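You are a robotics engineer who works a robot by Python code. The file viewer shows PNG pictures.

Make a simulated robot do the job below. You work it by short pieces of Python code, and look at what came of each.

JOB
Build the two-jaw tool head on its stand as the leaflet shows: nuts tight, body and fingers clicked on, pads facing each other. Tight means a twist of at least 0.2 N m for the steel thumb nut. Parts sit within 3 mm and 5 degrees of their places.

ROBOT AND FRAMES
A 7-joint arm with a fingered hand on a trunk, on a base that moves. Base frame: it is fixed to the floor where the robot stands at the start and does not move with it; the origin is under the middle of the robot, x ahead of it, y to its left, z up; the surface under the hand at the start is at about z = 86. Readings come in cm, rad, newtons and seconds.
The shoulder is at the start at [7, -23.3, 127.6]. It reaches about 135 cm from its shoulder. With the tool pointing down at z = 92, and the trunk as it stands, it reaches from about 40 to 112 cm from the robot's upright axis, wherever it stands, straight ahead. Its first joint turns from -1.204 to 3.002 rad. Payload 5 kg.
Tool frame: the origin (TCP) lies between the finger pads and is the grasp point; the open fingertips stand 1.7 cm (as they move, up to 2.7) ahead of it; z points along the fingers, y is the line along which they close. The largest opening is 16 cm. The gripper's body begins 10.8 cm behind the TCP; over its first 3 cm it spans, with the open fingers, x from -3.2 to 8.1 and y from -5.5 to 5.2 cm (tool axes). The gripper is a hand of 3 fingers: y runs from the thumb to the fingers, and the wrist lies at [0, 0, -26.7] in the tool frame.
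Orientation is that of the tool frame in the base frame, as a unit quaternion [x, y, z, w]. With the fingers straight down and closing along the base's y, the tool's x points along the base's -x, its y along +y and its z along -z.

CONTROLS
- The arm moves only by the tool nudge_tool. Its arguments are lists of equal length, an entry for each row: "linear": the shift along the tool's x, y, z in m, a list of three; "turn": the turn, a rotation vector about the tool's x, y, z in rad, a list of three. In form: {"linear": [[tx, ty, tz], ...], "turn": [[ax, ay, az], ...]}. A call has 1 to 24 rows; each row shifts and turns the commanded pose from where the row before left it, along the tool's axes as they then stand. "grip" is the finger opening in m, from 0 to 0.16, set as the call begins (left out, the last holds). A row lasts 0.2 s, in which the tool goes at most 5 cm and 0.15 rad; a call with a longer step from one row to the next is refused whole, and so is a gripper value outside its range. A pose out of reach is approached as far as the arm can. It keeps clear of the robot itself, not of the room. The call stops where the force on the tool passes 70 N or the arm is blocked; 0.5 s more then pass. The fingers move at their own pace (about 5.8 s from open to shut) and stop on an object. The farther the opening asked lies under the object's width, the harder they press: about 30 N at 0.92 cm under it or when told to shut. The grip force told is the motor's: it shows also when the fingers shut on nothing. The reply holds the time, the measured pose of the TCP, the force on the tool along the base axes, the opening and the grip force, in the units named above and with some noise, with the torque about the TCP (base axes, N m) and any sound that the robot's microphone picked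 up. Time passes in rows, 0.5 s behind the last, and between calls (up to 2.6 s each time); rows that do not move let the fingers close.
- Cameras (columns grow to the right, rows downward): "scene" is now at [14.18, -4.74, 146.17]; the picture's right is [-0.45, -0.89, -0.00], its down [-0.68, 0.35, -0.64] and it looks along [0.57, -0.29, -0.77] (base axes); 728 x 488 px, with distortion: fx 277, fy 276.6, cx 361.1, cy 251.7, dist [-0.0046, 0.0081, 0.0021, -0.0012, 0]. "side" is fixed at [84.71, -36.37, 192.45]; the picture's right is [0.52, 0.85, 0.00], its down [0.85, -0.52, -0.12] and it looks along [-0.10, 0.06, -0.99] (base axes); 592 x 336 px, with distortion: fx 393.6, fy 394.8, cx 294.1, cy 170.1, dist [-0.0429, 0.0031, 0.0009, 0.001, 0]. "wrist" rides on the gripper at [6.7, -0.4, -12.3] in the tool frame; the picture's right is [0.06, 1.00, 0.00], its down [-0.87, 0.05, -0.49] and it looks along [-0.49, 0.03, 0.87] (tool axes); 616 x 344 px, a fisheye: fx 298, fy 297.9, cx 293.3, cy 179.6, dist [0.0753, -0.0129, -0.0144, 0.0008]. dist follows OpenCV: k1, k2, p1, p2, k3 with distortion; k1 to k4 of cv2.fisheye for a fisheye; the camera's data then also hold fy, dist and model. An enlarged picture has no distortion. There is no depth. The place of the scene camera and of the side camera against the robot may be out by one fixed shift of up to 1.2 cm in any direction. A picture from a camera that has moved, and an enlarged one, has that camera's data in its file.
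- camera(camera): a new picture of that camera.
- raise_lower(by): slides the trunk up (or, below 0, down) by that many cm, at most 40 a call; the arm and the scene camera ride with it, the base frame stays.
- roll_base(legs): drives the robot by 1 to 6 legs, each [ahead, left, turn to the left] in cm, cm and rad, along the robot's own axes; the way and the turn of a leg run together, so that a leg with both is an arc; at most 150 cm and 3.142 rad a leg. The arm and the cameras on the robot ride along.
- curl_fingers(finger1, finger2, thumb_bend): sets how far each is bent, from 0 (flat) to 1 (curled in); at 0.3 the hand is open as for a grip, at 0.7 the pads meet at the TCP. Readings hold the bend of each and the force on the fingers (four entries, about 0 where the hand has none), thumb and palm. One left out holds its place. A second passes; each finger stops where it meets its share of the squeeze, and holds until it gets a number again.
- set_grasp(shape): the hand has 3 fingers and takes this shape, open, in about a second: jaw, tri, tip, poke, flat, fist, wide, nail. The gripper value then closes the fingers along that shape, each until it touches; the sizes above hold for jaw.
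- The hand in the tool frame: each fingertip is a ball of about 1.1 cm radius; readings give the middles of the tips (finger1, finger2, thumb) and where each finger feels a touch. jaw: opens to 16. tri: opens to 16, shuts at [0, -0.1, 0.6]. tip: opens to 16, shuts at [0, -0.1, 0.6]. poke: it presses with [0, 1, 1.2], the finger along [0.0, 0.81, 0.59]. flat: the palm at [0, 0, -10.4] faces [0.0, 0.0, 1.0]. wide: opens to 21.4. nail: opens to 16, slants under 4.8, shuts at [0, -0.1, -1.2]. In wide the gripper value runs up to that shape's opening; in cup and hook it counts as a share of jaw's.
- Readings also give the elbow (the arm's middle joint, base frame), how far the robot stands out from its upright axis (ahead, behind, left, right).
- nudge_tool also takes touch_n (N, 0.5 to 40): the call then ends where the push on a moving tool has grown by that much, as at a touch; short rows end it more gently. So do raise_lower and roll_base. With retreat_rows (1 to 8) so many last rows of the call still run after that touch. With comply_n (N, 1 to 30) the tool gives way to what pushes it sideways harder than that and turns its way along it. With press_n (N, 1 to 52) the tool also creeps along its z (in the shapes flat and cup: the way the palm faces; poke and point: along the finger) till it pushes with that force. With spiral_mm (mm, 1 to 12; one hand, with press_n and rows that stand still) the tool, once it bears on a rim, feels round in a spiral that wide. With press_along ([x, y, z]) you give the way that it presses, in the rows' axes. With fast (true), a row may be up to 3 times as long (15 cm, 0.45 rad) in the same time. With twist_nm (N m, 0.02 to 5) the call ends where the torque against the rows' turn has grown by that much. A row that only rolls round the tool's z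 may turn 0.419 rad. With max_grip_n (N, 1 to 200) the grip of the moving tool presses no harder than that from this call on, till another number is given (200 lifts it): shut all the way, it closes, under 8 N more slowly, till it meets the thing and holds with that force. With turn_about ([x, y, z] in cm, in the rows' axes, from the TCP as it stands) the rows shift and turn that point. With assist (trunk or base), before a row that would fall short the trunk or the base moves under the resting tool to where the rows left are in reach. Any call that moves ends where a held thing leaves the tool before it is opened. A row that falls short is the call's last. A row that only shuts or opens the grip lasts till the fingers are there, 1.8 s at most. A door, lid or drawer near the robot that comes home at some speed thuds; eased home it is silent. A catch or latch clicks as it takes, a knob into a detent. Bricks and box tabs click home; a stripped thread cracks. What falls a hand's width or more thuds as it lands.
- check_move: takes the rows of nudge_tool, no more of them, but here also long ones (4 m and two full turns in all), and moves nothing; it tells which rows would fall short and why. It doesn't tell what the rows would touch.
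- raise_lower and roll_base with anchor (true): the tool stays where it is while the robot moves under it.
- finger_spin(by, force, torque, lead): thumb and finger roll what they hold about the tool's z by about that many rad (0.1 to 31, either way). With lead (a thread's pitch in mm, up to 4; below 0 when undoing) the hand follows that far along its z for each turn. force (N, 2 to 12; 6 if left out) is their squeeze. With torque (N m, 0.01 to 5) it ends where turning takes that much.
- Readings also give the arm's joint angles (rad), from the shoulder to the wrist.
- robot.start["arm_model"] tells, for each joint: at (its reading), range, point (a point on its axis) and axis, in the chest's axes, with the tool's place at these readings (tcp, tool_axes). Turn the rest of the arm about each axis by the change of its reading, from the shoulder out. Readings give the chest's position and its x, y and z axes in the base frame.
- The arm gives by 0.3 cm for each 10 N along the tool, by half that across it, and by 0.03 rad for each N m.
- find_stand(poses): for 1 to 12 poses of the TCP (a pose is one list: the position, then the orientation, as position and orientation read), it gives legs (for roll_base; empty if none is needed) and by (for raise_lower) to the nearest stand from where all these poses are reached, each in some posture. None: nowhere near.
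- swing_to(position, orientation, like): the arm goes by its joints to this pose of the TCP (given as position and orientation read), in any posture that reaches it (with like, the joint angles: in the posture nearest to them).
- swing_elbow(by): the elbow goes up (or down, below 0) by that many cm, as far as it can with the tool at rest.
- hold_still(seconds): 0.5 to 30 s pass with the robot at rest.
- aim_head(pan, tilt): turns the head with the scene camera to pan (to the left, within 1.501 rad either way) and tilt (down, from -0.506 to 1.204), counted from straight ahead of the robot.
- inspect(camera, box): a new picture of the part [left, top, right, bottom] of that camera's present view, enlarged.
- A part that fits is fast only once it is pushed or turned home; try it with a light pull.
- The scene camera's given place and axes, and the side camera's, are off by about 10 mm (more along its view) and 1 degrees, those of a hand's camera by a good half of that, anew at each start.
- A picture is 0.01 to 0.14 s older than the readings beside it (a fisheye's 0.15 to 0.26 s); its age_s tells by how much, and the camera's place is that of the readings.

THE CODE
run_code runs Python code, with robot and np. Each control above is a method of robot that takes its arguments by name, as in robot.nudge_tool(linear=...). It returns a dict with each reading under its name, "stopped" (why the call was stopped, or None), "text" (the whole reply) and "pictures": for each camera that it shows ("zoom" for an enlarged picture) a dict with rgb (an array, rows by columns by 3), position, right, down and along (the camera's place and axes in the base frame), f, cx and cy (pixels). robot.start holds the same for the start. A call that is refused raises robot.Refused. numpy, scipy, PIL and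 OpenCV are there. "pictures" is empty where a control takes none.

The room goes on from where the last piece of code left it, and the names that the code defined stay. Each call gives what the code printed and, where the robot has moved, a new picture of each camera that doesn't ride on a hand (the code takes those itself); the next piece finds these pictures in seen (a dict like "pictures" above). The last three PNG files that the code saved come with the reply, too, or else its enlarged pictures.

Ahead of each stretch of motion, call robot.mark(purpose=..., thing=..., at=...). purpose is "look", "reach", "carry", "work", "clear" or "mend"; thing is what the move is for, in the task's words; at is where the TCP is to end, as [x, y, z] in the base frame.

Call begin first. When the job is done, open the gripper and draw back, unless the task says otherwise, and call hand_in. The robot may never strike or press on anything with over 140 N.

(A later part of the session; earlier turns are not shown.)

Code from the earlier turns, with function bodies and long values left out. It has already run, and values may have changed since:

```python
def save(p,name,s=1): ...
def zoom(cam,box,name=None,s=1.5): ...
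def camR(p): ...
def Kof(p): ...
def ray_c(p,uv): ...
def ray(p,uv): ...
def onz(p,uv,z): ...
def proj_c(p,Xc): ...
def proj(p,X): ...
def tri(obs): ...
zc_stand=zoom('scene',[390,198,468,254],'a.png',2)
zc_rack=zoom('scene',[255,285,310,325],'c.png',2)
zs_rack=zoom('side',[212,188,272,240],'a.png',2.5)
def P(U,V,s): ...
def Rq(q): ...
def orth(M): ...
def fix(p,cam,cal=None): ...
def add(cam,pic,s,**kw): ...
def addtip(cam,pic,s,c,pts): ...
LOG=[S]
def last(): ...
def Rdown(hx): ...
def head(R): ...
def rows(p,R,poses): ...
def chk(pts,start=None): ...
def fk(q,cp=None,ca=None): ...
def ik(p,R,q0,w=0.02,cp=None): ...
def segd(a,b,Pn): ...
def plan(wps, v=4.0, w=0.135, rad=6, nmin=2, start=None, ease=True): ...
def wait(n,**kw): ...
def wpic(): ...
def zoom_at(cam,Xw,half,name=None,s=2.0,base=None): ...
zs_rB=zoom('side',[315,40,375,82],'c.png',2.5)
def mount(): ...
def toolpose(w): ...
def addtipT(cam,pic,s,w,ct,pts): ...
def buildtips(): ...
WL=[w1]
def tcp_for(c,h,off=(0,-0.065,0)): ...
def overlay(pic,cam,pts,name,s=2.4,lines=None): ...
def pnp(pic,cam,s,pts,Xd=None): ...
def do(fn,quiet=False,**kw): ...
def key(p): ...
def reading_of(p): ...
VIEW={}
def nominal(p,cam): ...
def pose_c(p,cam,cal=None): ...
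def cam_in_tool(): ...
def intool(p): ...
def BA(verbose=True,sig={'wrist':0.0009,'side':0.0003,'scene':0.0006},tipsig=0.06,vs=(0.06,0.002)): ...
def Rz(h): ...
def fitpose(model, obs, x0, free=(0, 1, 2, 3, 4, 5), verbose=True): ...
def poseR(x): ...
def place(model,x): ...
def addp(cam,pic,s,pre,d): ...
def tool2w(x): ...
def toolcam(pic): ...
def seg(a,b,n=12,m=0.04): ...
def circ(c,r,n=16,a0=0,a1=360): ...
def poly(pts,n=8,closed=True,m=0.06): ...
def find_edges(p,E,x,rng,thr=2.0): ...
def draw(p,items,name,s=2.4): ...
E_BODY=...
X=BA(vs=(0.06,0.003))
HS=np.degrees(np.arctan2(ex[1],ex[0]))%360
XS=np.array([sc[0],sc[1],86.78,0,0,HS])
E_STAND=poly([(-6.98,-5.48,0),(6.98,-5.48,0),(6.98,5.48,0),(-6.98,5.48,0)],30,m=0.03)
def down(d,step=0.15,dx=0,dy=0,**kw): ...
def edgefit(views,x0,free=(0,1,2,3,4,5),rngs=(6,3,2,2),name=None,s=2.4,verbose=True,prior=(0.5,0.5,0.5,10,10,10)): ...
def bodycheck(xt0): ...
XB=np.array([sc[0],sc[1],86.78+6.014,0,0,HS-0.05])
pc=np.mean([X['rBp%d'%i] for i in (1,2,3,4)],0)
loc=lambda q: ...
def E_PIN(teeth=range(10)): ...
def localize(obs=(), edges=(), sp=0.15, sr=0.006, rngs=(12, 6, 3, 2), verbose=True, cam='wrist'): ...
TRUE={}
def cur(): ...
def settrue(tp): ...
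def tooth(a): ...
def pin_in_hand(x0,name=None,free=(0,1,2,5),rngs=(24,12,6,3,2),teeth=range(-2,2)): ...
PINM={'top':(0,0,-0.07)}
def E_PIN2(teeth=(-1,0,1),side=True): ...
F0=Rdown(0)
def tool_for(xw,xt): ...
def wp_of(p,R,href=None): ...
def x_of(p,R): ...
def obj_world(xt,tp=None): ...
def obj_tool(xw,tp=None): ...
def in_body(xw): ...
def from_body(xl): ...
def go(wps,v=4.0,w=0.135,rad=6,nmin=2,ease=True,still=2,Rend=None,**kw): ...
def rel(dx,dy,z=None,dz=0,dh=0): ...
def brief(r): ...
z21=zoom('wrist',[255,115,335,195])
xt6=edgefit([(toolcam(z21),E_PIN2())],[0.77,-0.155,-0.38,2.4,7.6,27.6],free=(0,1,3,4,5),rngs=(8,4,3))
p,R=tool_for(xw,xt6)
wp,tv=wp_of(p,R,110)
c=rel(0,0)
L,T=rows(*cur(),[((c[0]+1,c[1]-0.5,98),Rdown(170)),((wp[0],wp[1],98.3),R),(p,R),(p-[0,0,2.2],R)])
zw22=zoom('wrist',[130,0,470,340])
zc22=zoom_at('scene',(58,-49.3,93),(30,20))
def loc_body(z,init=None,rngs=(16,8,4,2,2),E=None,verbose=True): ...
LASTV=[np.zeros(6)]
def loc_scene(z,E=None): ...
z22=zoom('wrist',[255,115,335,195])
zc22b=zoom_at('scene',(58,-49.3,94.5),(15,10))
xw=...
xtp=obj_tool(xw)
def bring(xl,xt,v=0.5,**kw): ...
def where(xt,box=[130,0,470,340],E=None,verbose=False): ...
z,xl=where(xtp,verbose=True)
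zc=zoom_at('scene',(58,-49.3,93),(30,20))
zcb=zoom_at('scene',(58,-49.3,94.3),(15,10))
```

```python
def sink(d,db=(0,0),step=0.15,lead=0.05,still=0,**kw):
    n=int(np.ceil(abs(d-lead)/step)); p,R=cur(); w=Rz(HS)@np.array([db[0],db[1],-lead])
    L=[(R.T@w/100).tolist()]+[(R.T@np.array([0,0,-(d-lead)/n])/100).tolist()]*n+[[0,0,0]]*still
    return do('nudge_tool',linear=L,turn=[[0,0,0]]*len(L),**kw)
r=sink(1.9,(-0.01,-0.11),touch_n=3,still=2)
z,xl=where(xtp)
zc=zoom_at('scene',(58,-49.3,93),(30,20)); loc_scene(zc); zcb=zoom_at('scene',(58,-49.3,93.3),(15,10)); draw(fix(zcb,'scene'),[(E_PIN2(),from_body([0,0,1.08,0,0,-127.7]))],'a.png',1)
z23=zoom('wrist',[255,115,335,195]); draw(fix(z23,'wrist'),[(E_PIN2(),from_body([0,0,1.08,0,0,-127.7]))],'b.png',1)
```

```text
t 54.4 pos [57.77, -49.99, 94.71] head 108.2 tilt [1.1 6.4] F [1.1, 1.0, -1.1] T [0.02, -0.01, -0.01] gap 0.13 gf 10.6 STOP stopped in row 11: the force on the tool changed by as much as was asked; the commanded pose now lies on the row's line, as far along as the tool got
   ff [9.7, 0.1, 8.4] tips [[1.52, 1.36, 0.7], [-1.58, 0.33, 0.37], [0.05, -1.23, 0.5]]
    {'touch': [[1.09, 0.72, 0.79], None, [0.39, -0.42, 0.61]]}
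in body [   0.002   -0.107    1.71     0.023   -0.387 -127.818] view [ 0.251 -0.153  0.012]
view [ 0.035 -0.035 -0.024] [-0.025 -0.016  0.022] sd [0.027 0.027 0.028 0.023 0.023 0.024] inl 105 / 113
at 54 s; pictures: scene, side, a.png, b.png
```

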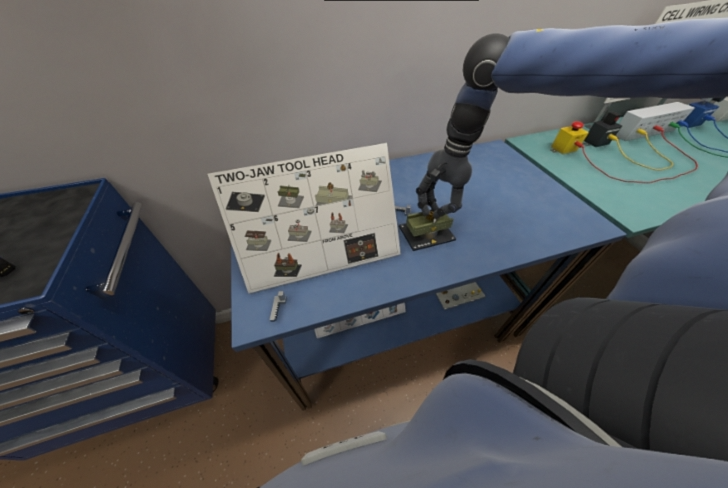

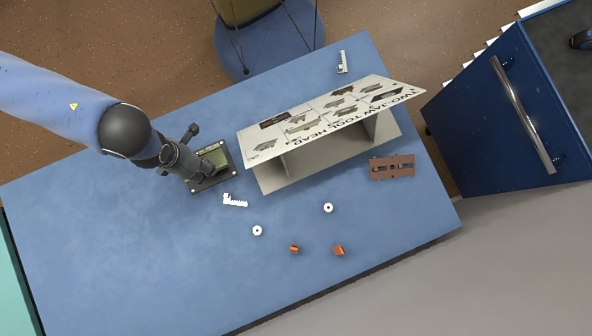

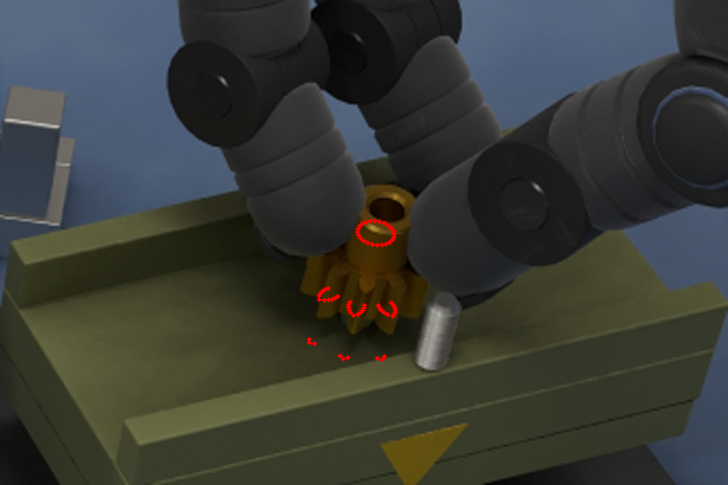

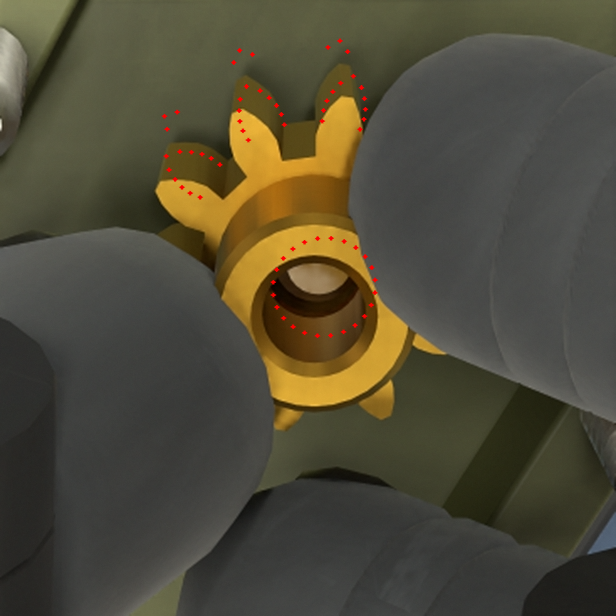

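```python
xw=edgefit([(fix(z23,'wrist'),E_PIN2()),(fix(zcb,'scene'),E_PIN2((-2,-1,0,1,2)))],from_body([0,-0.1,1.72,2,-3,-127.8]),rngs=(12,6,4,3)); print(in_body(xw))
r=sink(0.85,(0.02,0.08),step=0.12,touch_n=4,still=2)
z,xl=where(xtp)
zc=zoom_at('scene',(58,-49.3,93),(30,20)); loc_scene(zc); zcb=zoom_at('scene',(58,-49.3,93.3),(15,10)); draw(fix(zcb,'scene'),[(E_PIN2(),from_body([0,0,1.08,0,0,-127.7]))],'a.png',1)
z23=zoom('wrist',[255,115,335,195]); draw(fix(z23,'wrist'),[(E_PIN2(),from_body([0,0,1.08,0,0,-127.7]))],'b.png',1)
```

```text
pose [ 57.842 -49.269  94.565  -1.555  -4.573 136.726] sd [0.003 0.003 0.005 0.139 0.106 0.139] inl 80 / 160
[  -0.006   -0.147    1.771    4.746   -0.9   -125.225]
t 56.8 pos [57.86, -50.1, 94.07] head 108.2 tilt [1.1 6.4] F [0.9, 1.1, -0.6] T [0.02, 0.0, 0.02] gap 0.14 gf 9.6 STOP stopped in row 9: the force on the tool changed by as much as was asked; the commanded pose now lies on the row's line, as far along as the tool got
   ff [11.1, 0.1, 8.7] tips [[1.52, 1.36, 0.7], [-1.58, 0.33, 0.37], [0.05, -1.23, 0.5]]
    {'touch': [[1.04, 0.78, 0.8], None, [0.44, -0.44, 0.59]]}
in body [   0.009   -0.056    1.108    0.062   -0.424 -127.842] view [ 0.205 -0.047  0.046]
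view [ 0.042 -0.039 -0.019] [ 0.008 -0.035 -0.019] sd [0.026 0.026 0.027 0.022 0.023 0.023] inl 112 / 134
at 57 s; pictures: scene, side, a.png, b.png
```

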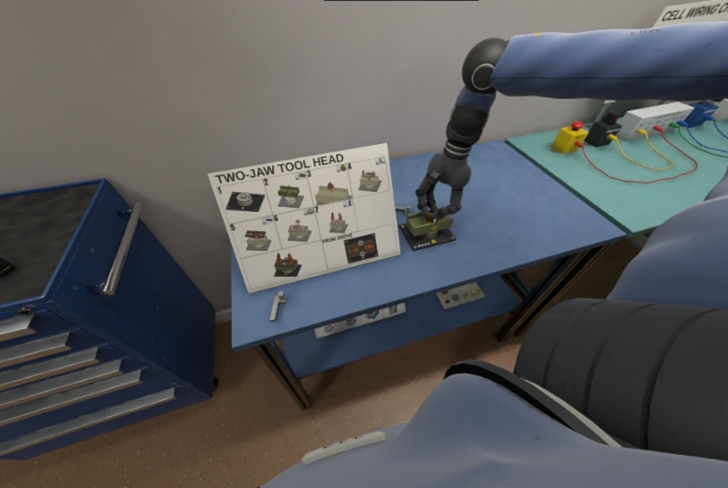

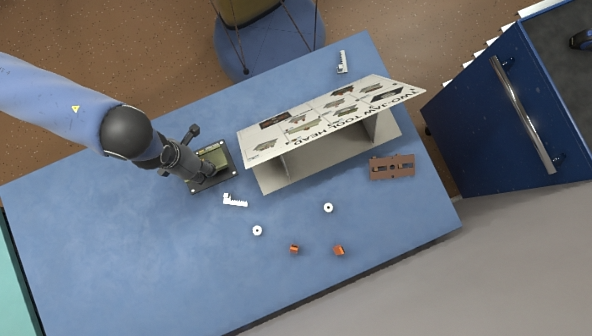

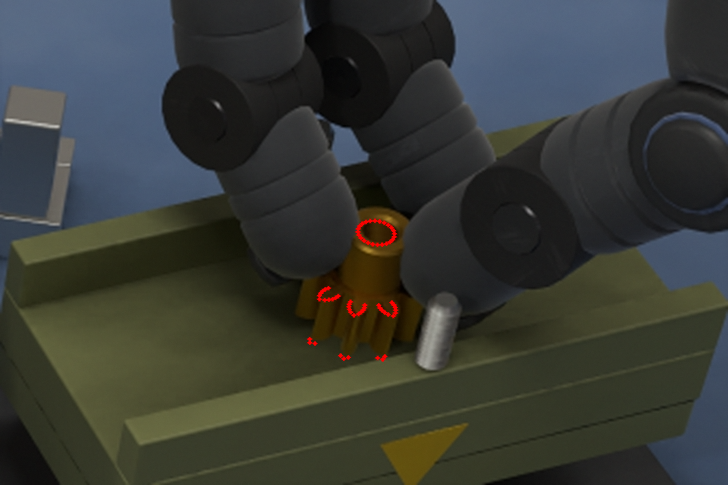

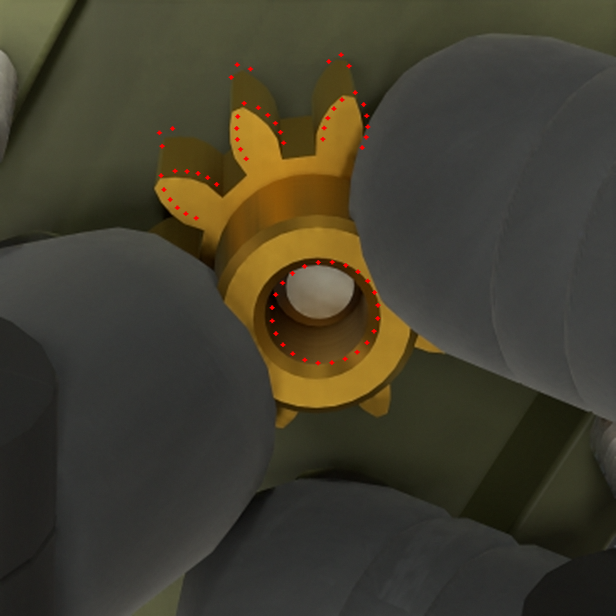

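```python
robot.mark(purpose='clear',thing='pinion',at=[57.9,-50.1,97.5])
r=do('curl_fingers',finger1=0.65,thumb_bend=0.65)
z,xl=where(xtp); z24=zoom('wrist',[255,115,335,195])
XP=edgefit([(fix(z24,'wrist'),E_PIN2())],from_body([0,0,1.08,0,0,-127.7]),free=(0,1,5),rngs=(14,6,4,3),name='a.png',s=1); print(in_body(XP))
for h in (53,45,35,22):
    print(h); chk([(58,-50,98,108),(67.1,-48.9,98,h),(67.1,-48.9,89.5,h)]); chk([(58,-50,98,108),(57,-53.6,98,h),(57,-53.6,95,h)])
```

```text
t 58.0 pos [58.01, -49.93, 94.18] head 108.4 tilt [1.4 6.4] F [2.97, 0.11, 1.01] T [-0.01, -0.07, 0.01] gap 2.83 gf 3.9 
   ff [0.0, 0.0, 7.7] tips [[1.46, 1.96, 0.68], [-1.58, 0.33, 0.37], [-0.05, -2.06, 0.29]]
    {'touch': [None, None, [0.71, -2.47, 1.38]]}
in body [  -0.029    0.103    1.16     0.135   -0.483 -127.77 ] view [ 0.279 -0.187 -0.003]
pose [ 57.979 -49.302  93.874   0.      0.    134.082] sd [0.001 0.002 0.114] inl 34 / 66
[   0.007   -0.007    1.08     0.       0.    -127.87 ]
53
every row is in reach
fingertips at the last pose, as now bent (base frame): [[69.1, -48.9, 88.7], [66.0, -50.3, 89.0], [65.0, -47.7, 89.1]]
every row is in reach
fingertips at the last pose, as now bent (base frame): [[59.0, -53.6, 94.2], [55.9, -55.0, 94.5], [54.9, -52.4, 94.6]]
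45
would fall short: row 2, 3 (row 2: joint 5, 7 at its end (1 is at the shoulder); short by 0.8 cm and 0.105 rad; another posture of the arm reaches the last pose; with assist the robot looks for a place from which the rows are in reach)
fingertips at the last pose, as now bent (base frame): [[69.1, -49.3, 88.7], [65.8, -50.2, 89.0], [65.2, -47.5, 89.1]]
would fall short: row 2, 3 (row 2: joint 5, 7 at its end (1 is at the shoulder); short by 0.1 cm and 0.07 rad; another posture of the arm reaches the last pose; with assist the robot looks for a place from which the rows are in reach)
fingertips at the last pose, as now bent (base frame): [[59.0, -53.9, 94.2], [55.7, -54.9, 94.5], [55.1, -52.2, 94.6]]
35
would fall short: row 2, 3 (row 2: joint 5, 7 at its end (1 is at the shoulder); short by 2.0 cm and 0.279 rad; another posture of the arm reaches the last pose; with assist the robot looks for a place from which the rows are in reach)
fingertips at the last pose, as now bent (base frame): [[69.0, -49.7, 88.7], [65.6, -50.1, 89.0], [65.5, -47.3, 89.1]]
would fall short: row 2, 3 (row 2: joint 5, 7 at its end (1 is at the shoulder); short by 0.6 cm and 0.244 rad; another posture of the arm reaches the last pose; with assist the robot looks for a place from which the rows are in reach)
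fingertips at the last pose, as now bent (base frame): [[58.9, -54.3, 94.2], [55.5, -54.8, 94.5], [55.4, -51.9, 94.6]]
22
would fall short: row 2, 3 (row 2: joint 5, 7 at its end (1 is at the shoulder); short by 3.1 cm and 0.524 rad; another posture of the arm reaches the last pose; with assist the robot looks for a place from which the rows are in reach)
fingertips at the last pose, as now bent (base frame): [[68.8, -50.2, 88.7], [65.4, -49.8, 89.0], [65.9, -47.0, 89.1]]
would fall short: row 2, 3 (row 2: joint 5, 7 at its end (1 is at the shoulder); short by 1.1 cm and 0.489 rad; another posture of the arm reaches the last pose; with assist the robot looks for a place from which the rows are in reach)
fingertips at the last pose, as now bent (base frame): [[58.7, -54.9, 94.2], [55.3, -54.5, 94.5], [55.8, -51.7, 94.6]]
at 58 s; pictures: scene, side, a.png
```

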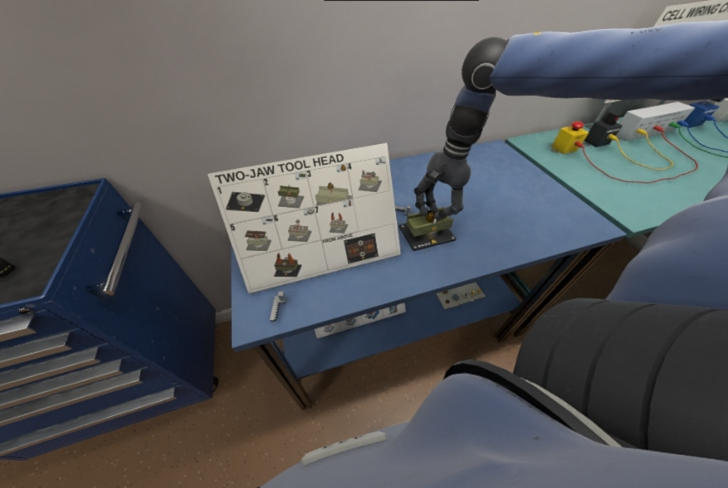

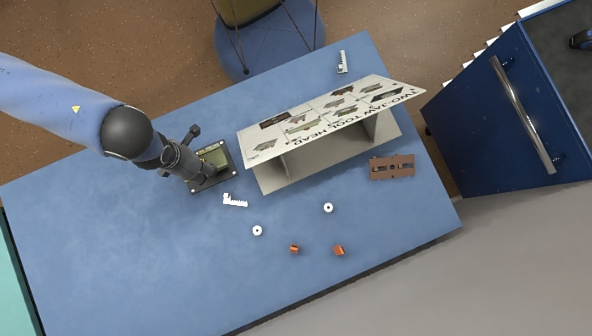

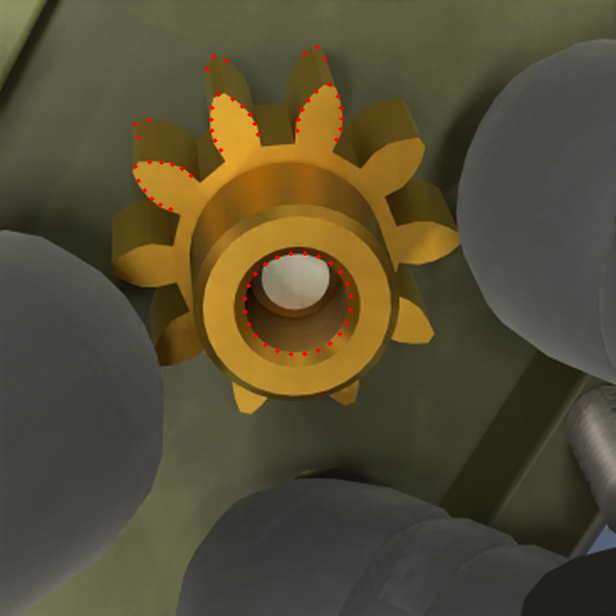

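```python
p,R=cur(); cpos=p+R@np.array([7,-0.4,-14])
za=zoom_at('side',cpos,(36,20)); zb=zoom_at('scene',cpos,(36,24))
box=np.array([[x,y,z] for x in (8.1,9.1) for y in(-1.6,0.8) for z in(-12.5,-15.5)])
pts={str(i):p+R@b for i,b in enumerate(box)}
overlay(za,'side',pts,'a.png',1.3); overlay(zb,'scene',pts,'b.png',1.0)
for i,b in enumerate(box): print(b,(proj(fix(za,'side'),pts[str(i)])[0]*1.3).round(),proj(fix(zb,'scene'),pts[str(i)])[0].round())
```

```text
[  8.1  -1.6 -12.5] [409. 165.] [359. 338.]
[  8.1  -1.6 -15.5] [357. 136.] [397. 226.]
[  8.1   0.8 -12.5] [491. 235.] [278. 290.]
[  8.1   0.8 -15.5] [442. 209.] [313. 178.]
[  9.1  -1.6 -12.5] [439. 129.] [334. 353.]
[  9.1  -1.6 -15.5] [388.  99.] [372. 240.]
[  9.1   0.8 -12.5] [522. 199.] [253. 304.]
[  9.1   0.8 -15.5] [473. 171.] [287. 191.]
at 58 s; pictures: a.png, b.png
```

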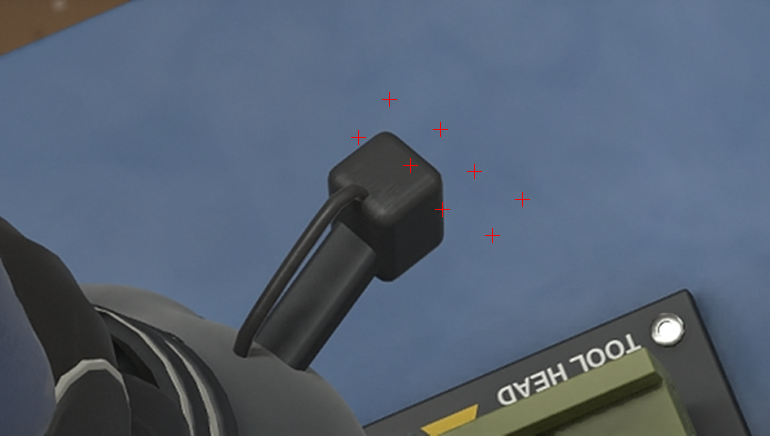

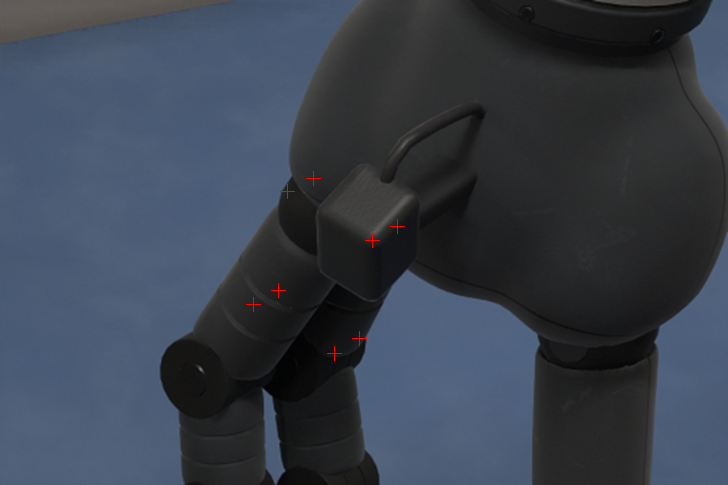

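```python
ZB=-2.495
RACK=dict(r1=(-0.885,-2.156,ZB),r2=(5.66,-2.156,ZB),r3=(5.66,-1.256,ZB),r4=(-0.885,0.683,ZB),r5=(0.875,0.683,ZB),p1=(-0.56,-0.565,0),p2=(-0.56,0.565,0),p3=(0.56,0.565,0),p4=(0.56,-0.565,0),top=(0,0,0))
TX=5.258-0.6283*np.arange(7)
for i,t in enumerate(TX): RACK['t%d'%i]=(t,-0.825,ZB); RACK['tb%d'%i]=(t,-0.825,ZB-1.1)
for k in ('r1','r2','r3','r4','r5'): RACK[k+'b']=(*RACK[k][:2],ZB-1.1)
K=RACK
E_TEETH=np.vstack([seg((t+s*0.06,-0.84,ZB),(t+s*0.255,-1.25,ZB),4,0.15) for t in TX for s in(1,-1)]+[seg((t-0.02,-0.825,ZB),(t+0.02,-0.825,ZB),1,0.5) for t in TX])
E_POST=poly([K['p1'],K['p2'],K['p3'],K['p4']],7,m=0.12)
E_RACK=np.vstack([E_TEETH,E_POST,seg(K['r1'],K['r2'],30),seg(K['r2'],K['r3'],8,0.12),seg(K['r1'],K['r4'],12),seg(K['r4'],K['r5'],8),seg(K['r5'],(0.875,-0.8,ZB),8)])
xrA=edgefit([(fix(zs_rack,'side'),E_RACK),(fix(zc_stand,'scene'),E_RACK)],[*X['rAt'],0,0,51.4],free=(0,1,2,5))
xrB=edgefit([(fix(zs_rB,'side'),E_RACK),(fix(zc_rack,'scene'),E_RACK)],[*pc,0,0,156],free=(0,1,2,5))
robot.mark(purpose='reach',thing='rack',at=[68.0,-47.9,89.2])
hA=xrA[5]+27; tgA=tcp_for((xrA[0],xrA[1],xrA[2]-0.95+0.57),hA,(-0.79,0.08,0)); print(tgA)
c=rel(0,0)
r=go([(c[0]+0.1,c[1],96.8,c[3])],v=1.4,still=0,Rend='keep')
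r=go([(62,-51.5,97.8,95),(67.3,-50.8,96,hA+1),(tgA[0]-0.3,tgA[1]-1.0,92.2,hA)],v=2.0,rad=4,grip=0.019)
z25=zoom('wrist',[130,0,470,340]); draw(fix(z25,'wrist'),[(E_RACK,xrA),(E_STAND,XS),(E_BODY,XB)],'a.png',1.4)
```

```text
pose [ 67.89  -48.605  89.631   0.      0.     51.314] sd [0.003 0.004 0.005 0.081] inl 259 / 314
pose [ 53.803  -3.575  89.631   0.      0.    155.965] sd [0.002 0.002 0.003 0.048] inl 272 / 314
(np.float64(67.97167419364943), np.float64(-47.81489818181396), np.float64(89.25077640566438), np.float64(78.31415930751697))
rows 5
t 59.3 pos [57.96, -50.03, 96.77] head 108.3 tilt [1.2 6.5] F [0.8, 0.0, -0.6] T [0.03, -0.01, 0.01] gap 3.08 gf 0.1 
   ff [0.0, 0.0, 0.1] tips [[1.46, 2.09, 0.66], [-1.58, 0.33, 0.37], [-0.03, -2.19, 0.57]]
rows 12
t 61.8 pos [67.52, -48.76, 92.27] head 78.3 tilt [-0.1  0.3] F [-0.07, 0.07, -0.06] T [-0.01, -0.02, -0.02] gap 1.74 gf 0.0 
   ff [0.0, 0.0, 0.0] tips [[1.53, 1.97, 0.75], [-1.56, 1.97, 0.73], [-0.03, -2.19, 0.57]]
at 62 s; pictures: scene, side, a.png
```

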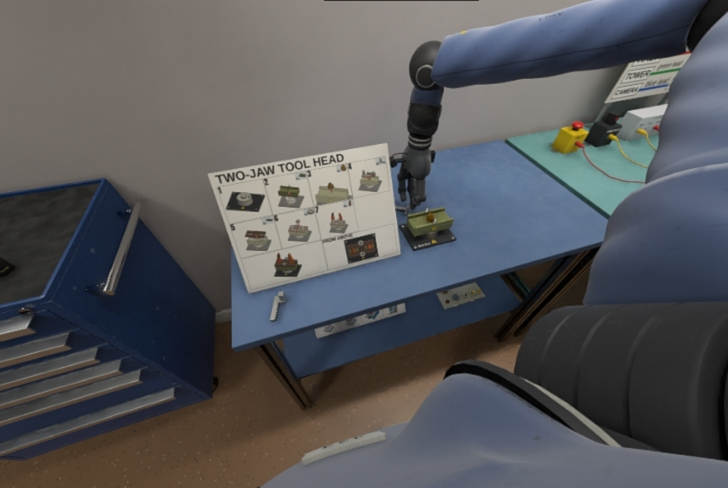

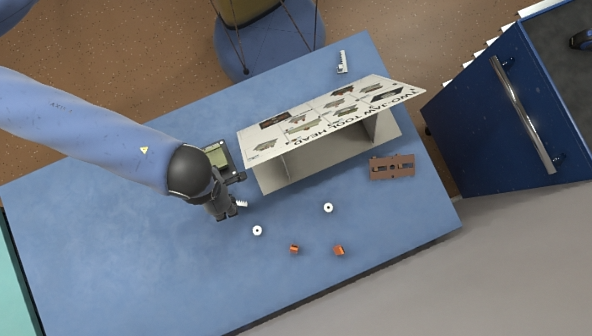

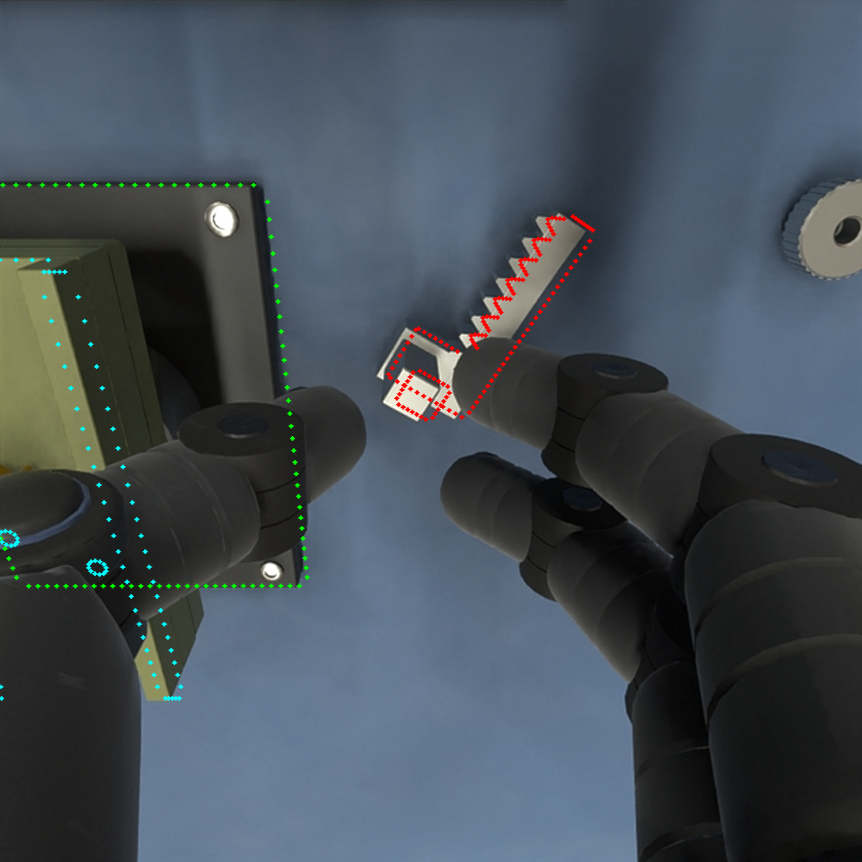

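```python
def loc(z,items,rngs=(12,6,3,2),verbose=True,init=None):
    VIEW[key(z)]=(LASTV[0] if init is None else np.array(init,float)).copy()
    tp=localize(edges=[(z,E,x) for E,x in items],rngs=rngs,sp=0.3,sr=0.008,verbose=verbose); settrue(tp); LASTV[0]=VIEW[key(z)].copy(); return tp
loc(z25,[(E_RACK,xrA),(E_STAND,XS),(E_BODY,XB)],init=[0.3,0,0,0,0,0])
r=go([tgA],v=1.0)
z26=zoom('wrist',[130,0,470,340]); loc(z26,[(E_RACK,xrA),(E_STAND,XS),(E_BODY,XB)]); print('in hand',obj_tool(xrA))
draw(fix(z26,'wrist'),[(E_RACK,xrA),(E_STAND,XS),(E_BODY,XB)],'a.png',1.2)
```

```text
view [ 0.14  -0.035 -0.14 ] [-0.205 -0.518  0.301] sd [0.024 0.016 0.009 0.055 0.074 0.032] inl 225 / 255
true tcp [ 67.807 -48.844  92.146] head 78.61 tilt [0.461 0.046]
rows 8
t 63.5 pos [67.73, -47.78, 89.18] head 77.8 tilt [-0.5 -0.1] F [0.46, -0.04, -0.15] T [0.03, 0.0, 0.0] gap 1.74 gf 0.0 
   ff [0.0, 0.1, 0.0] tips [[1.53, 1.97, 0.75], [-1.56, 1.97, 0.73], [-0.03, -2.19, 0.57]]
view [ 0.133 -0.087 -0.083] [-0.156 -0.429  0.5  ] sd [0.034 0.027 0.018 0.11  0.122 0.045] inl 140 / 161
true tcp [ 68.015 -47.909  89.108] head 78.32 tilt [-0.07  -0.268]
in hand [ -0.709  -0.018   0.519  -0.015  -0.276 -27.005]
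at 64 s; pictures: scene, side, a.png
```

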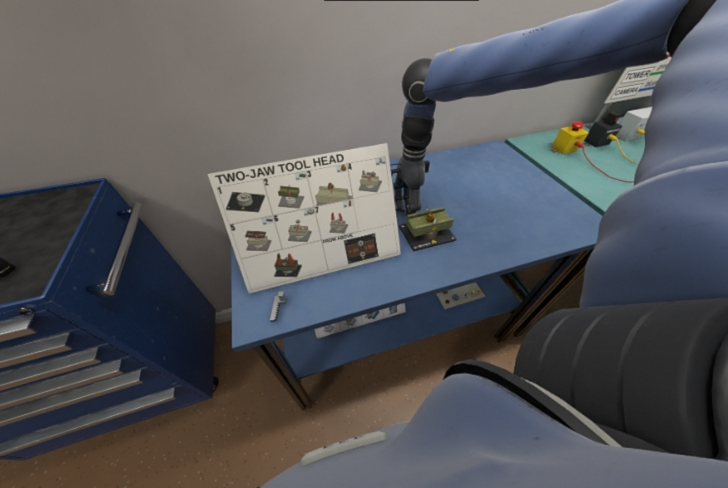

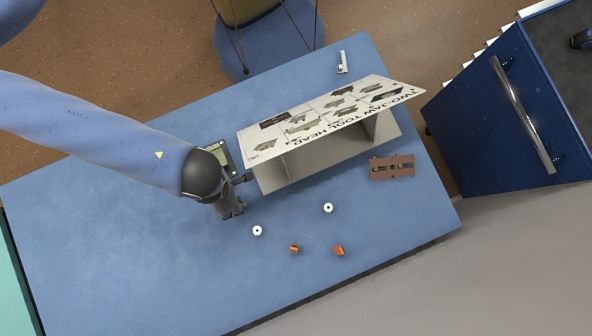

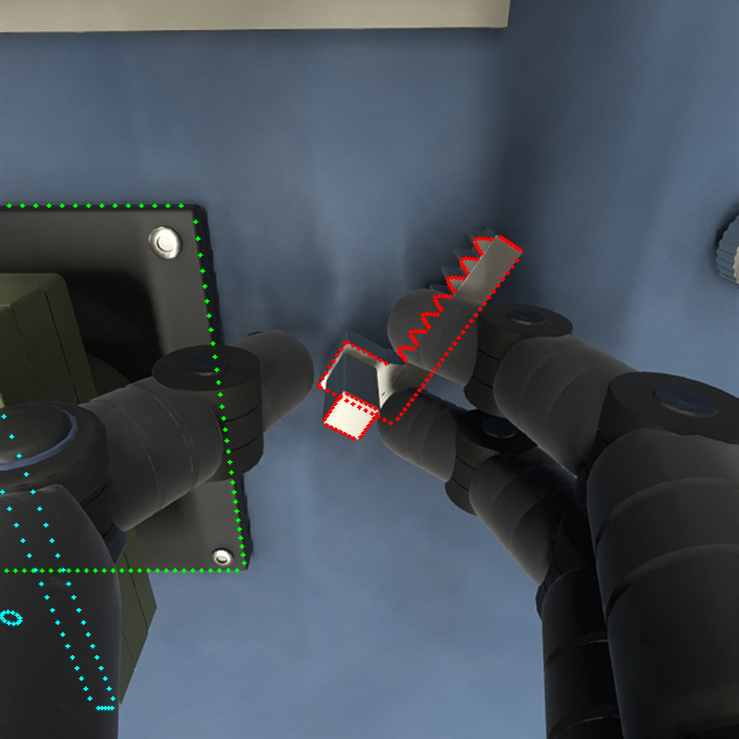

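```python
xt=obj_tool(xrA)
RBOX=[235,55,395,215]
def visible(E,x,pic,tp=None,tips=None):
    # drop model points hidden by the fingers (rough capsules in the tool frame)
    p,R=(np.zeros(3),F0) if tp is None else tp; tips=np.array(last()['fingertips'] if tips is None else tips)
    Xw=E[:,:3]@poseR(x).T+np.array(x[:3]); o=np.array(pic['position']); d=Xw-o; L=np.linalg.norm(d,axis=1); d/=L[:,None]; ok=np.ones(len(E),bool)
    for t,sg in zip(tips,(1,1,-1)):
        base=np.array([t[0],sg*3.6,-11.]); j2=np.array([t[0],sg*4.6+0.36*t[1],-4.8]); j1=t+[0,sg*0.65,-2.35]
        for a,b,rad in((t,j1,1.2),(j1,j2,1.5),(j2,base,1.6)):
            for s in np.linspace(0,1,6):
                c=p+R@(a+s*(b-a))-o; al=d@c; ok&=~((np.linalg.norm(c-al[:,None]*d,axis=1)<rad)&(al<L))
    return E[ok]
def rack_in_hand(x0,name=None,box=None,rngs=(20,10,5,3,2)):
    z=zoom('wrist',box or RBOX); tc=toolcam(z); E=visible(E_RACK,x0,tc)
    return z,edgefit([(tc,E)],x0,rngs=rngs,name=name,s=1.2)
r=wait(5,grip=0.002,max_grip_n=11)
z,xt1=rack_in_hand(xt,'a.png')
robot.mark(purpose='carry',thing='rack',at=[57.2,-52.3,94.8])
r=go([rel(-0.8,0,dz=1.2)],v=0.7,Rend='keep',still=3)
z,xt2=rack_in_hand(xt1,'b.png')
```

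```text
t 65.5 pos [67.74, -47.77, 89.2] head 77.8 tilt [-0.3 -0.1] F [0.09, 0.01, 0.3] T [-0.01, -0.03, 0.0] gap 0.11 gf 10.3 
   ff [0.0, 8.9, 9.1] tips [[1.52, 0.37, 0.27], [-1.53, 1.39, 0.68], [0.0, -1.13, 0.44]]
    {'touch': [None, [-1.04, 0.74, 0.71], [-0.49, -0.35, 0.52]]}
pose [ -0.969  -0.141   0.263  -0.195  -4.361 -29.256] sd [0.041 0.005 0.052 0.347 0.809 0.296] inl 48 / 61
rows 8
t 67.2 pos [67.58, -48.59, 90.58] head 77.9 tilt [-0.4 -0. ] F [-0.24, -0.1, -0.98] T [-0.01, 0.02, -0.02] gap 0.08 gf 10.4 
   ff [0.1, 8.7, 9.1] tips [[1.52, 0.37, 0.27], [-1.53, 1.39, 0.68], [0.0, -1.13, 0.44]]
    {'touch': [None, [-1.08, 0.69, 0.55], [-0.36, -0.28, 0.42]]}
pose [ -0.972  -0.23    0.215   4.196  -3.712 -30.819] sd [0.044 0.006 0.057 0.328 0.771 0.289] inl 47 / 61
at 67 s; pictures: scene, side, a.png, b.png
```

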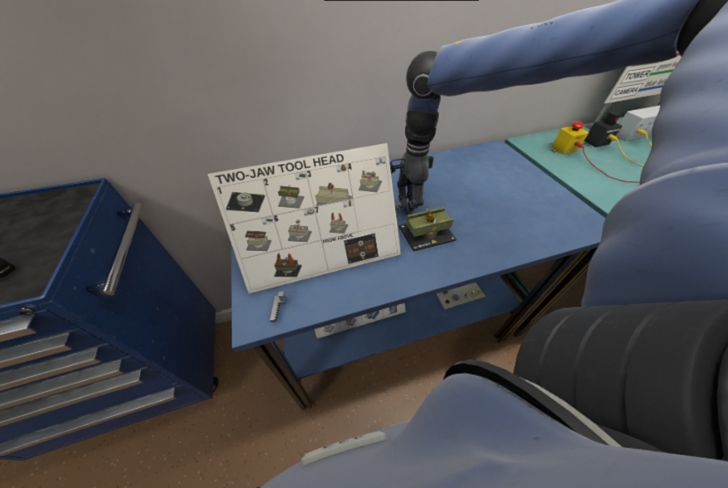

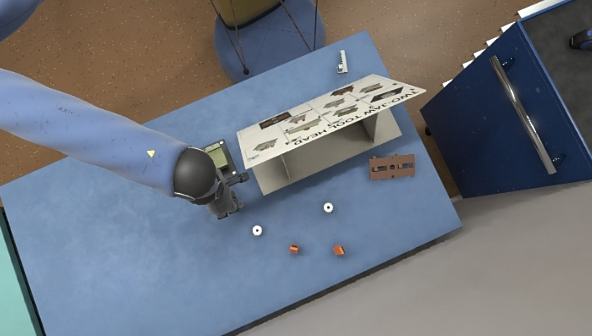

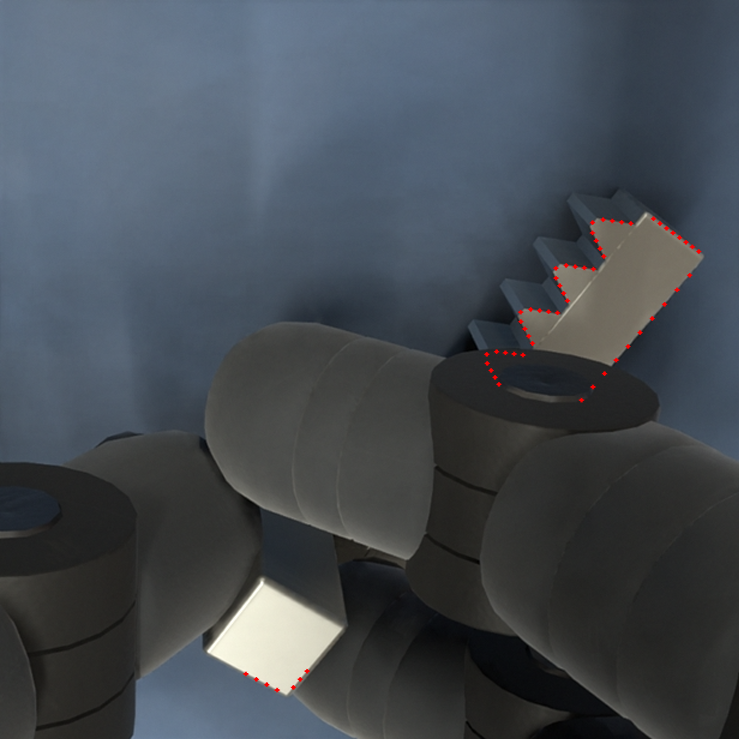

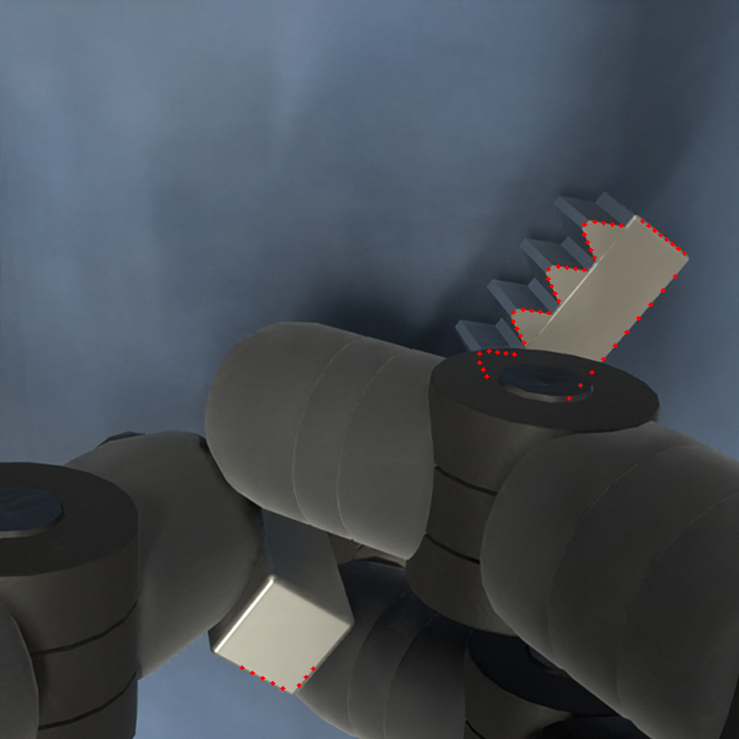

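```python
E_VERT=np.vstack([seg((t,-0.825,ZB-1.1),(t,-0.825,ZB),1,0.5) for t in TX[:1]])
def teeth_edges(idx,z=ZB,sides=(1,-1)): return np.vstack([seg((TX[i]+s*0.06,-0.84,z),(TX[i]+s*0.255,-1.25,z),4,0.15) for i in idx for s in sides])
E_RA=np.vstack([E_POST,teeth_edges((0,1,2)),teeth_edges((0,1,2,3),ZB-1.1,(1,)),seg(K['r2'],K['r3'],8,0.12),seg(K['r2'],(4.3,-2.156,ZB),8,0.1),seg(K['p4'],(0.56,-0.565,-1.5),6,0.1)])
xt2=edgefit([(toolcam(z),E_RA)],[-0.8,-0.23,0.45,4,-2,-30.8],rngs=(10,5,3,2))
xl=[3.72,0,1.5+0.35+3.6,0,0,180]
p,R=tool_for(from_body(xl),xt2); wp,tv=wp_of(p,R,110); print(wp,np.degrees(tv))
r=go([(66.8,-52.2,98.8,88),(wp[0],wp[1],98.8,wp[3]),wp],v=2.0,w=0.08,rad=3,Rend=tv,still=3)
z27,xl=where(xt2,verbose=True)
zc=zoom_at('scene',(58,-49.3,93),(30,20)); loc_scene(zc)
zr=zoom('wrist',RBOX); zcb=zoom_at('scene',(59,-50.5,96),(21,14))
draw(fix(zr,'wrist'),[(E_RA,obj_world(xt2)),(E_PIN2(),XP)],'a.png',1.2); draw(fix(zcb,'scene'),[(E_RACK,obj_world(xt2))],'b.png',1.4)
```

```text
pose [ -0.877  -0.254   0.361   4.524  -1.331 -30.832] sd [0.019 0.003 0.029 0.329 0.143 0.255] inl 80 / 90
(np.float64(56.923864550354516), np.float64(-52.26579231058996), np.float64(97.84405307370493), np.float64(112.78316046398169)) [ 0.524 -4.686  0.   ]
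rows 16
t 70.5 pos [56.87, -52.36, 97.7] head 112.9 tilt [4.4 0.5] F [-0.36, 0.27, -1.24] T [-0.01, 0.03, 0.01] gap 0.0 gf 10.9 
   ff [0.0, 9.0, 9.3] tips [[1.52, 0.37, 0.27], [-1.5, 1.32, 0.68], [-0.03, -1.23, 0.47]]
    {'touch': [None, [-1.16, 0.68, 0.76], [-0.5, -0.42, 0.58]]}
view [ 0.376  0.06  -0.097] [-0.015  0.097 -0.102] sd [0.017 0.019 0.012 0.053 0.051 0.039] inl 185 / 200
true tcp [ 57.215 -52.31   97.598] head 112.79 tilt [4.349 0.466]
in body [   3.722    0.297    5.202   -0.321   -0.108 -179.948] view [ 0.376  0.06  -0.097]
view [ 0.041 -0.038 -0.026] [-0.009 -0.028  0.005] sd [0.026 0.026 0.028 0.022 0.023 0.023] inl 126 / 145
at 71 s; pictures: scene, side, a.png, b.png
```

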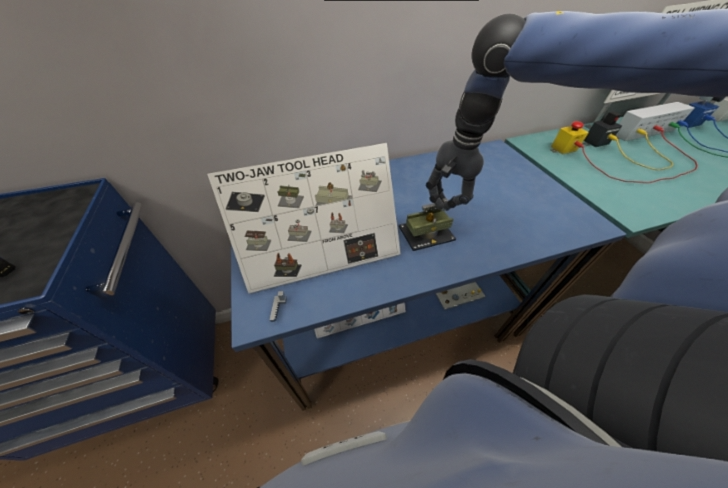

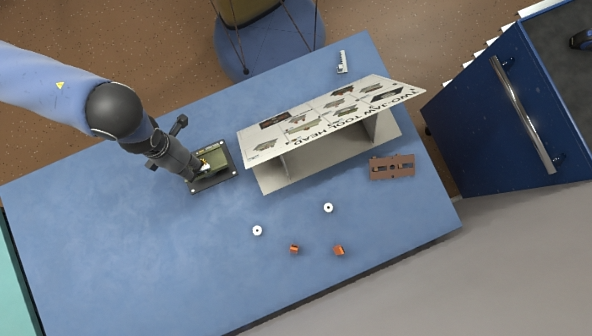

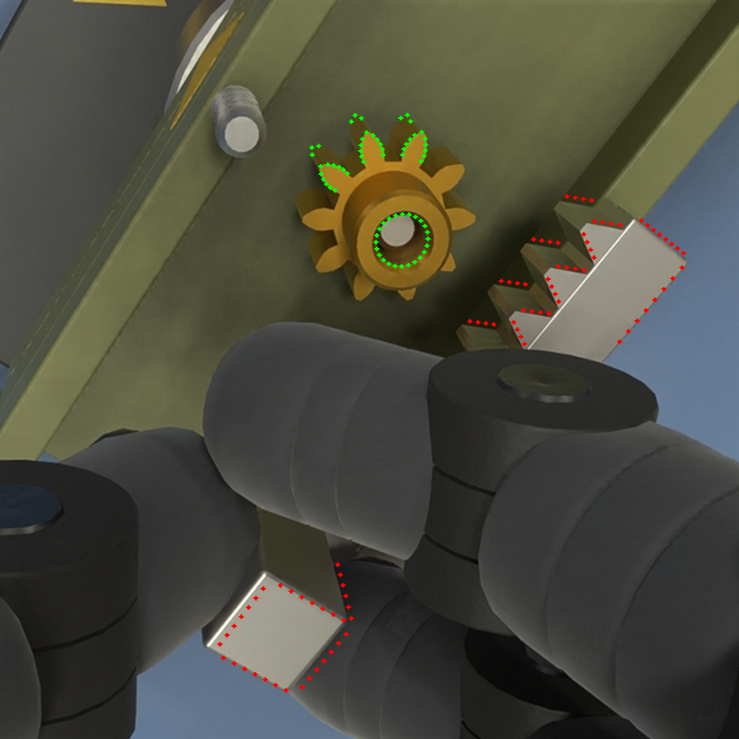

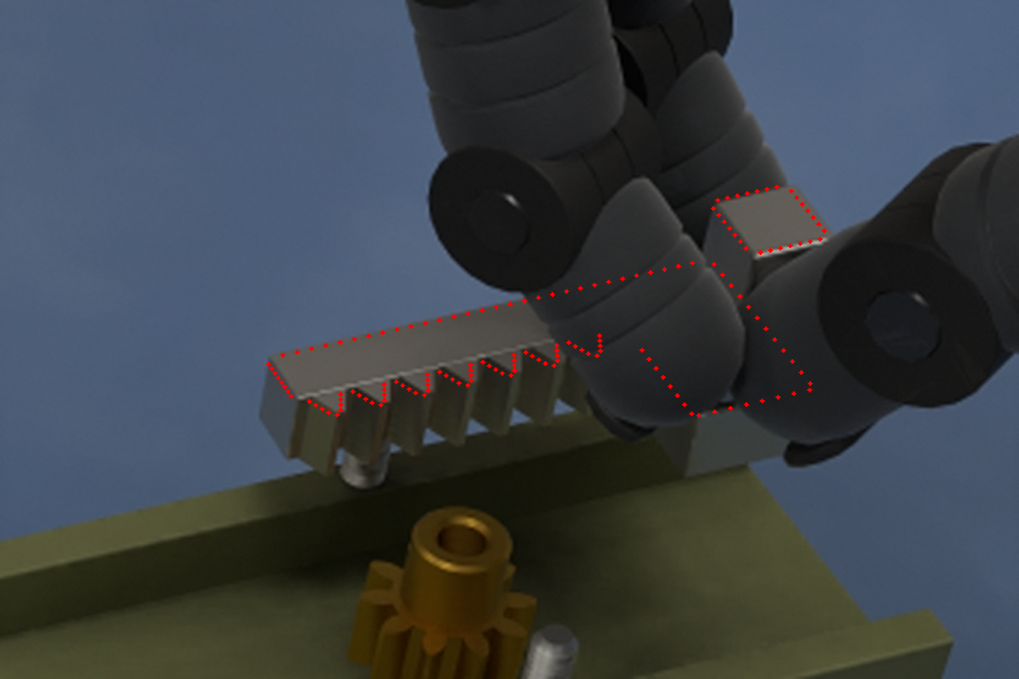

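```python
E_RS=np.vstack([E_POST,teeth_edges(range(6)),teeth_edges(range(6),ZB-1.1,(1,)),seg(K['r2'],K['r3'],8,0.12),seg(K['r2b'],K['r3b'],8,0.12),seg(K['r2'],K['r2b'],8,0.12),seg(K['r2'],(2.2,-2.156,ZB),16,0.05)])
xw=edgefit([(fix(zr,'wrist'),E_RA),(fix(zcb,'scene'),E_RS)],obj_world(xt2),rngs=(8,4,3,2)); print(in_body(xw)); xtr=obj_tool(xw); print(xtr)
XP=edgefit([(fix(zr,'wrist'),E_PIN()),(fix(zcb,'scene'),E_PIN())],XP,free=(0,1,2,5),rngs=(4,3,2)); print('pinion',in_body(XP))
def cur():
    if len(LOG) in TRUE: return TRUE[len(LOG)]
    k=max(TRUE); pt,Rt=TRUE[k]; r0=LOG[k-1]; r=last()
    return np.array(r['position'],float)+pt-r0['position'], Rq(r['orientation'])
def rackcheck(xt,Ew,Es,name=True,scene_at=None):
    z=zoom('wrist',[130,0,470,340]); loc(z,[(E_BODY,XB),(E_STAND,XS)],verbose=False)
    zc=zoom_at('scene',(58,-49.3,93),(30,20)); localize(edges=[(zc,E_BODY,XB)],rngs=(5,3,2),sp=0.03,sr=0.001,cam='scene',verbose=False)
    x0=obj_world(xt); c=x0[:3]+poseR(x0)@np.array([2.4,-0.8,-2.5])
    zr=zoom('wrist',RBOX); zcb=zoom_at('scene',c,(21,14))
    xw=edgefit([(fix(zr,'wrist'),Ew),(fix(zcb,'scene'),Es)],x0,rngs=(10,5,3,2))
    if name: draw(fix(zr,'wrist'),[(Ew,xw),(E_PIN(),XP)],'a.png',1.0); draw(fix(zcb,'scene'),[(Es,xw)],'b.png',1.0)
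    print('in body',in_body(xw),'in hand',obj_tool(xw)); return obj_tool(xw),in_body(xw)
r=bring([3.72,-0.04,5.3,0,0,180],xtr,still=3)
xtr,xl=rackcheck(xtr,E_RA,E_RS,name=False); save(WL[-1],'a.png',0.3)
```

```text
pose [ 57.545 -52.921  98.17   -1.68   -0.445  80.226] sd [0.004 0.006 0.008 0.082 0.145 0.126] inl 190 / 230
[  3.652   0.07    5.376   0.675  -1.601 178.275]
[ -0.704  -0.108   0.55    4.434   0.463 -32.544]
pose [ 57.97  -49.312  93.91    0.      0.    133.723] sd [0.002 0.002 0.004 0.08 ] inl 216 / 300
pinion [   0.019   -0.015    1.116    0.       0.    -128.228]
rows 5
t 71.6 pos [56.69, -52.31, 97.84] head 114.4 tilt [4.1 2.3] F [-0.02, -0.05, -0.86] T [-0.01, 0.01, -0.01] gap 0.0 gf 11.4 
   ff [0.1, 9.0, 9.3] tips [[1.52, 0.37, 0.27], [-1.5, 1.32, 0.68], [-0.03, -1.23, 0.47]]
    {'touch': [None, [-1.04, 0.62, 0.73], [-0.52, -0.43, 0.61]]}
pose [ 57.498 -52.967  98.19    0.015   1.112  81.525] sd [0.004 0.006 0.008 0.077 0.152 0.134] inl 153 / 230
in body [  3.704   0.03    5.396  -1.103  -0.141 179.574] in hand [ -0.855  -0.152   0.29    5.284  -1.258 -32.9  ]
at 72 s; pictures: scene, side, a.png
```

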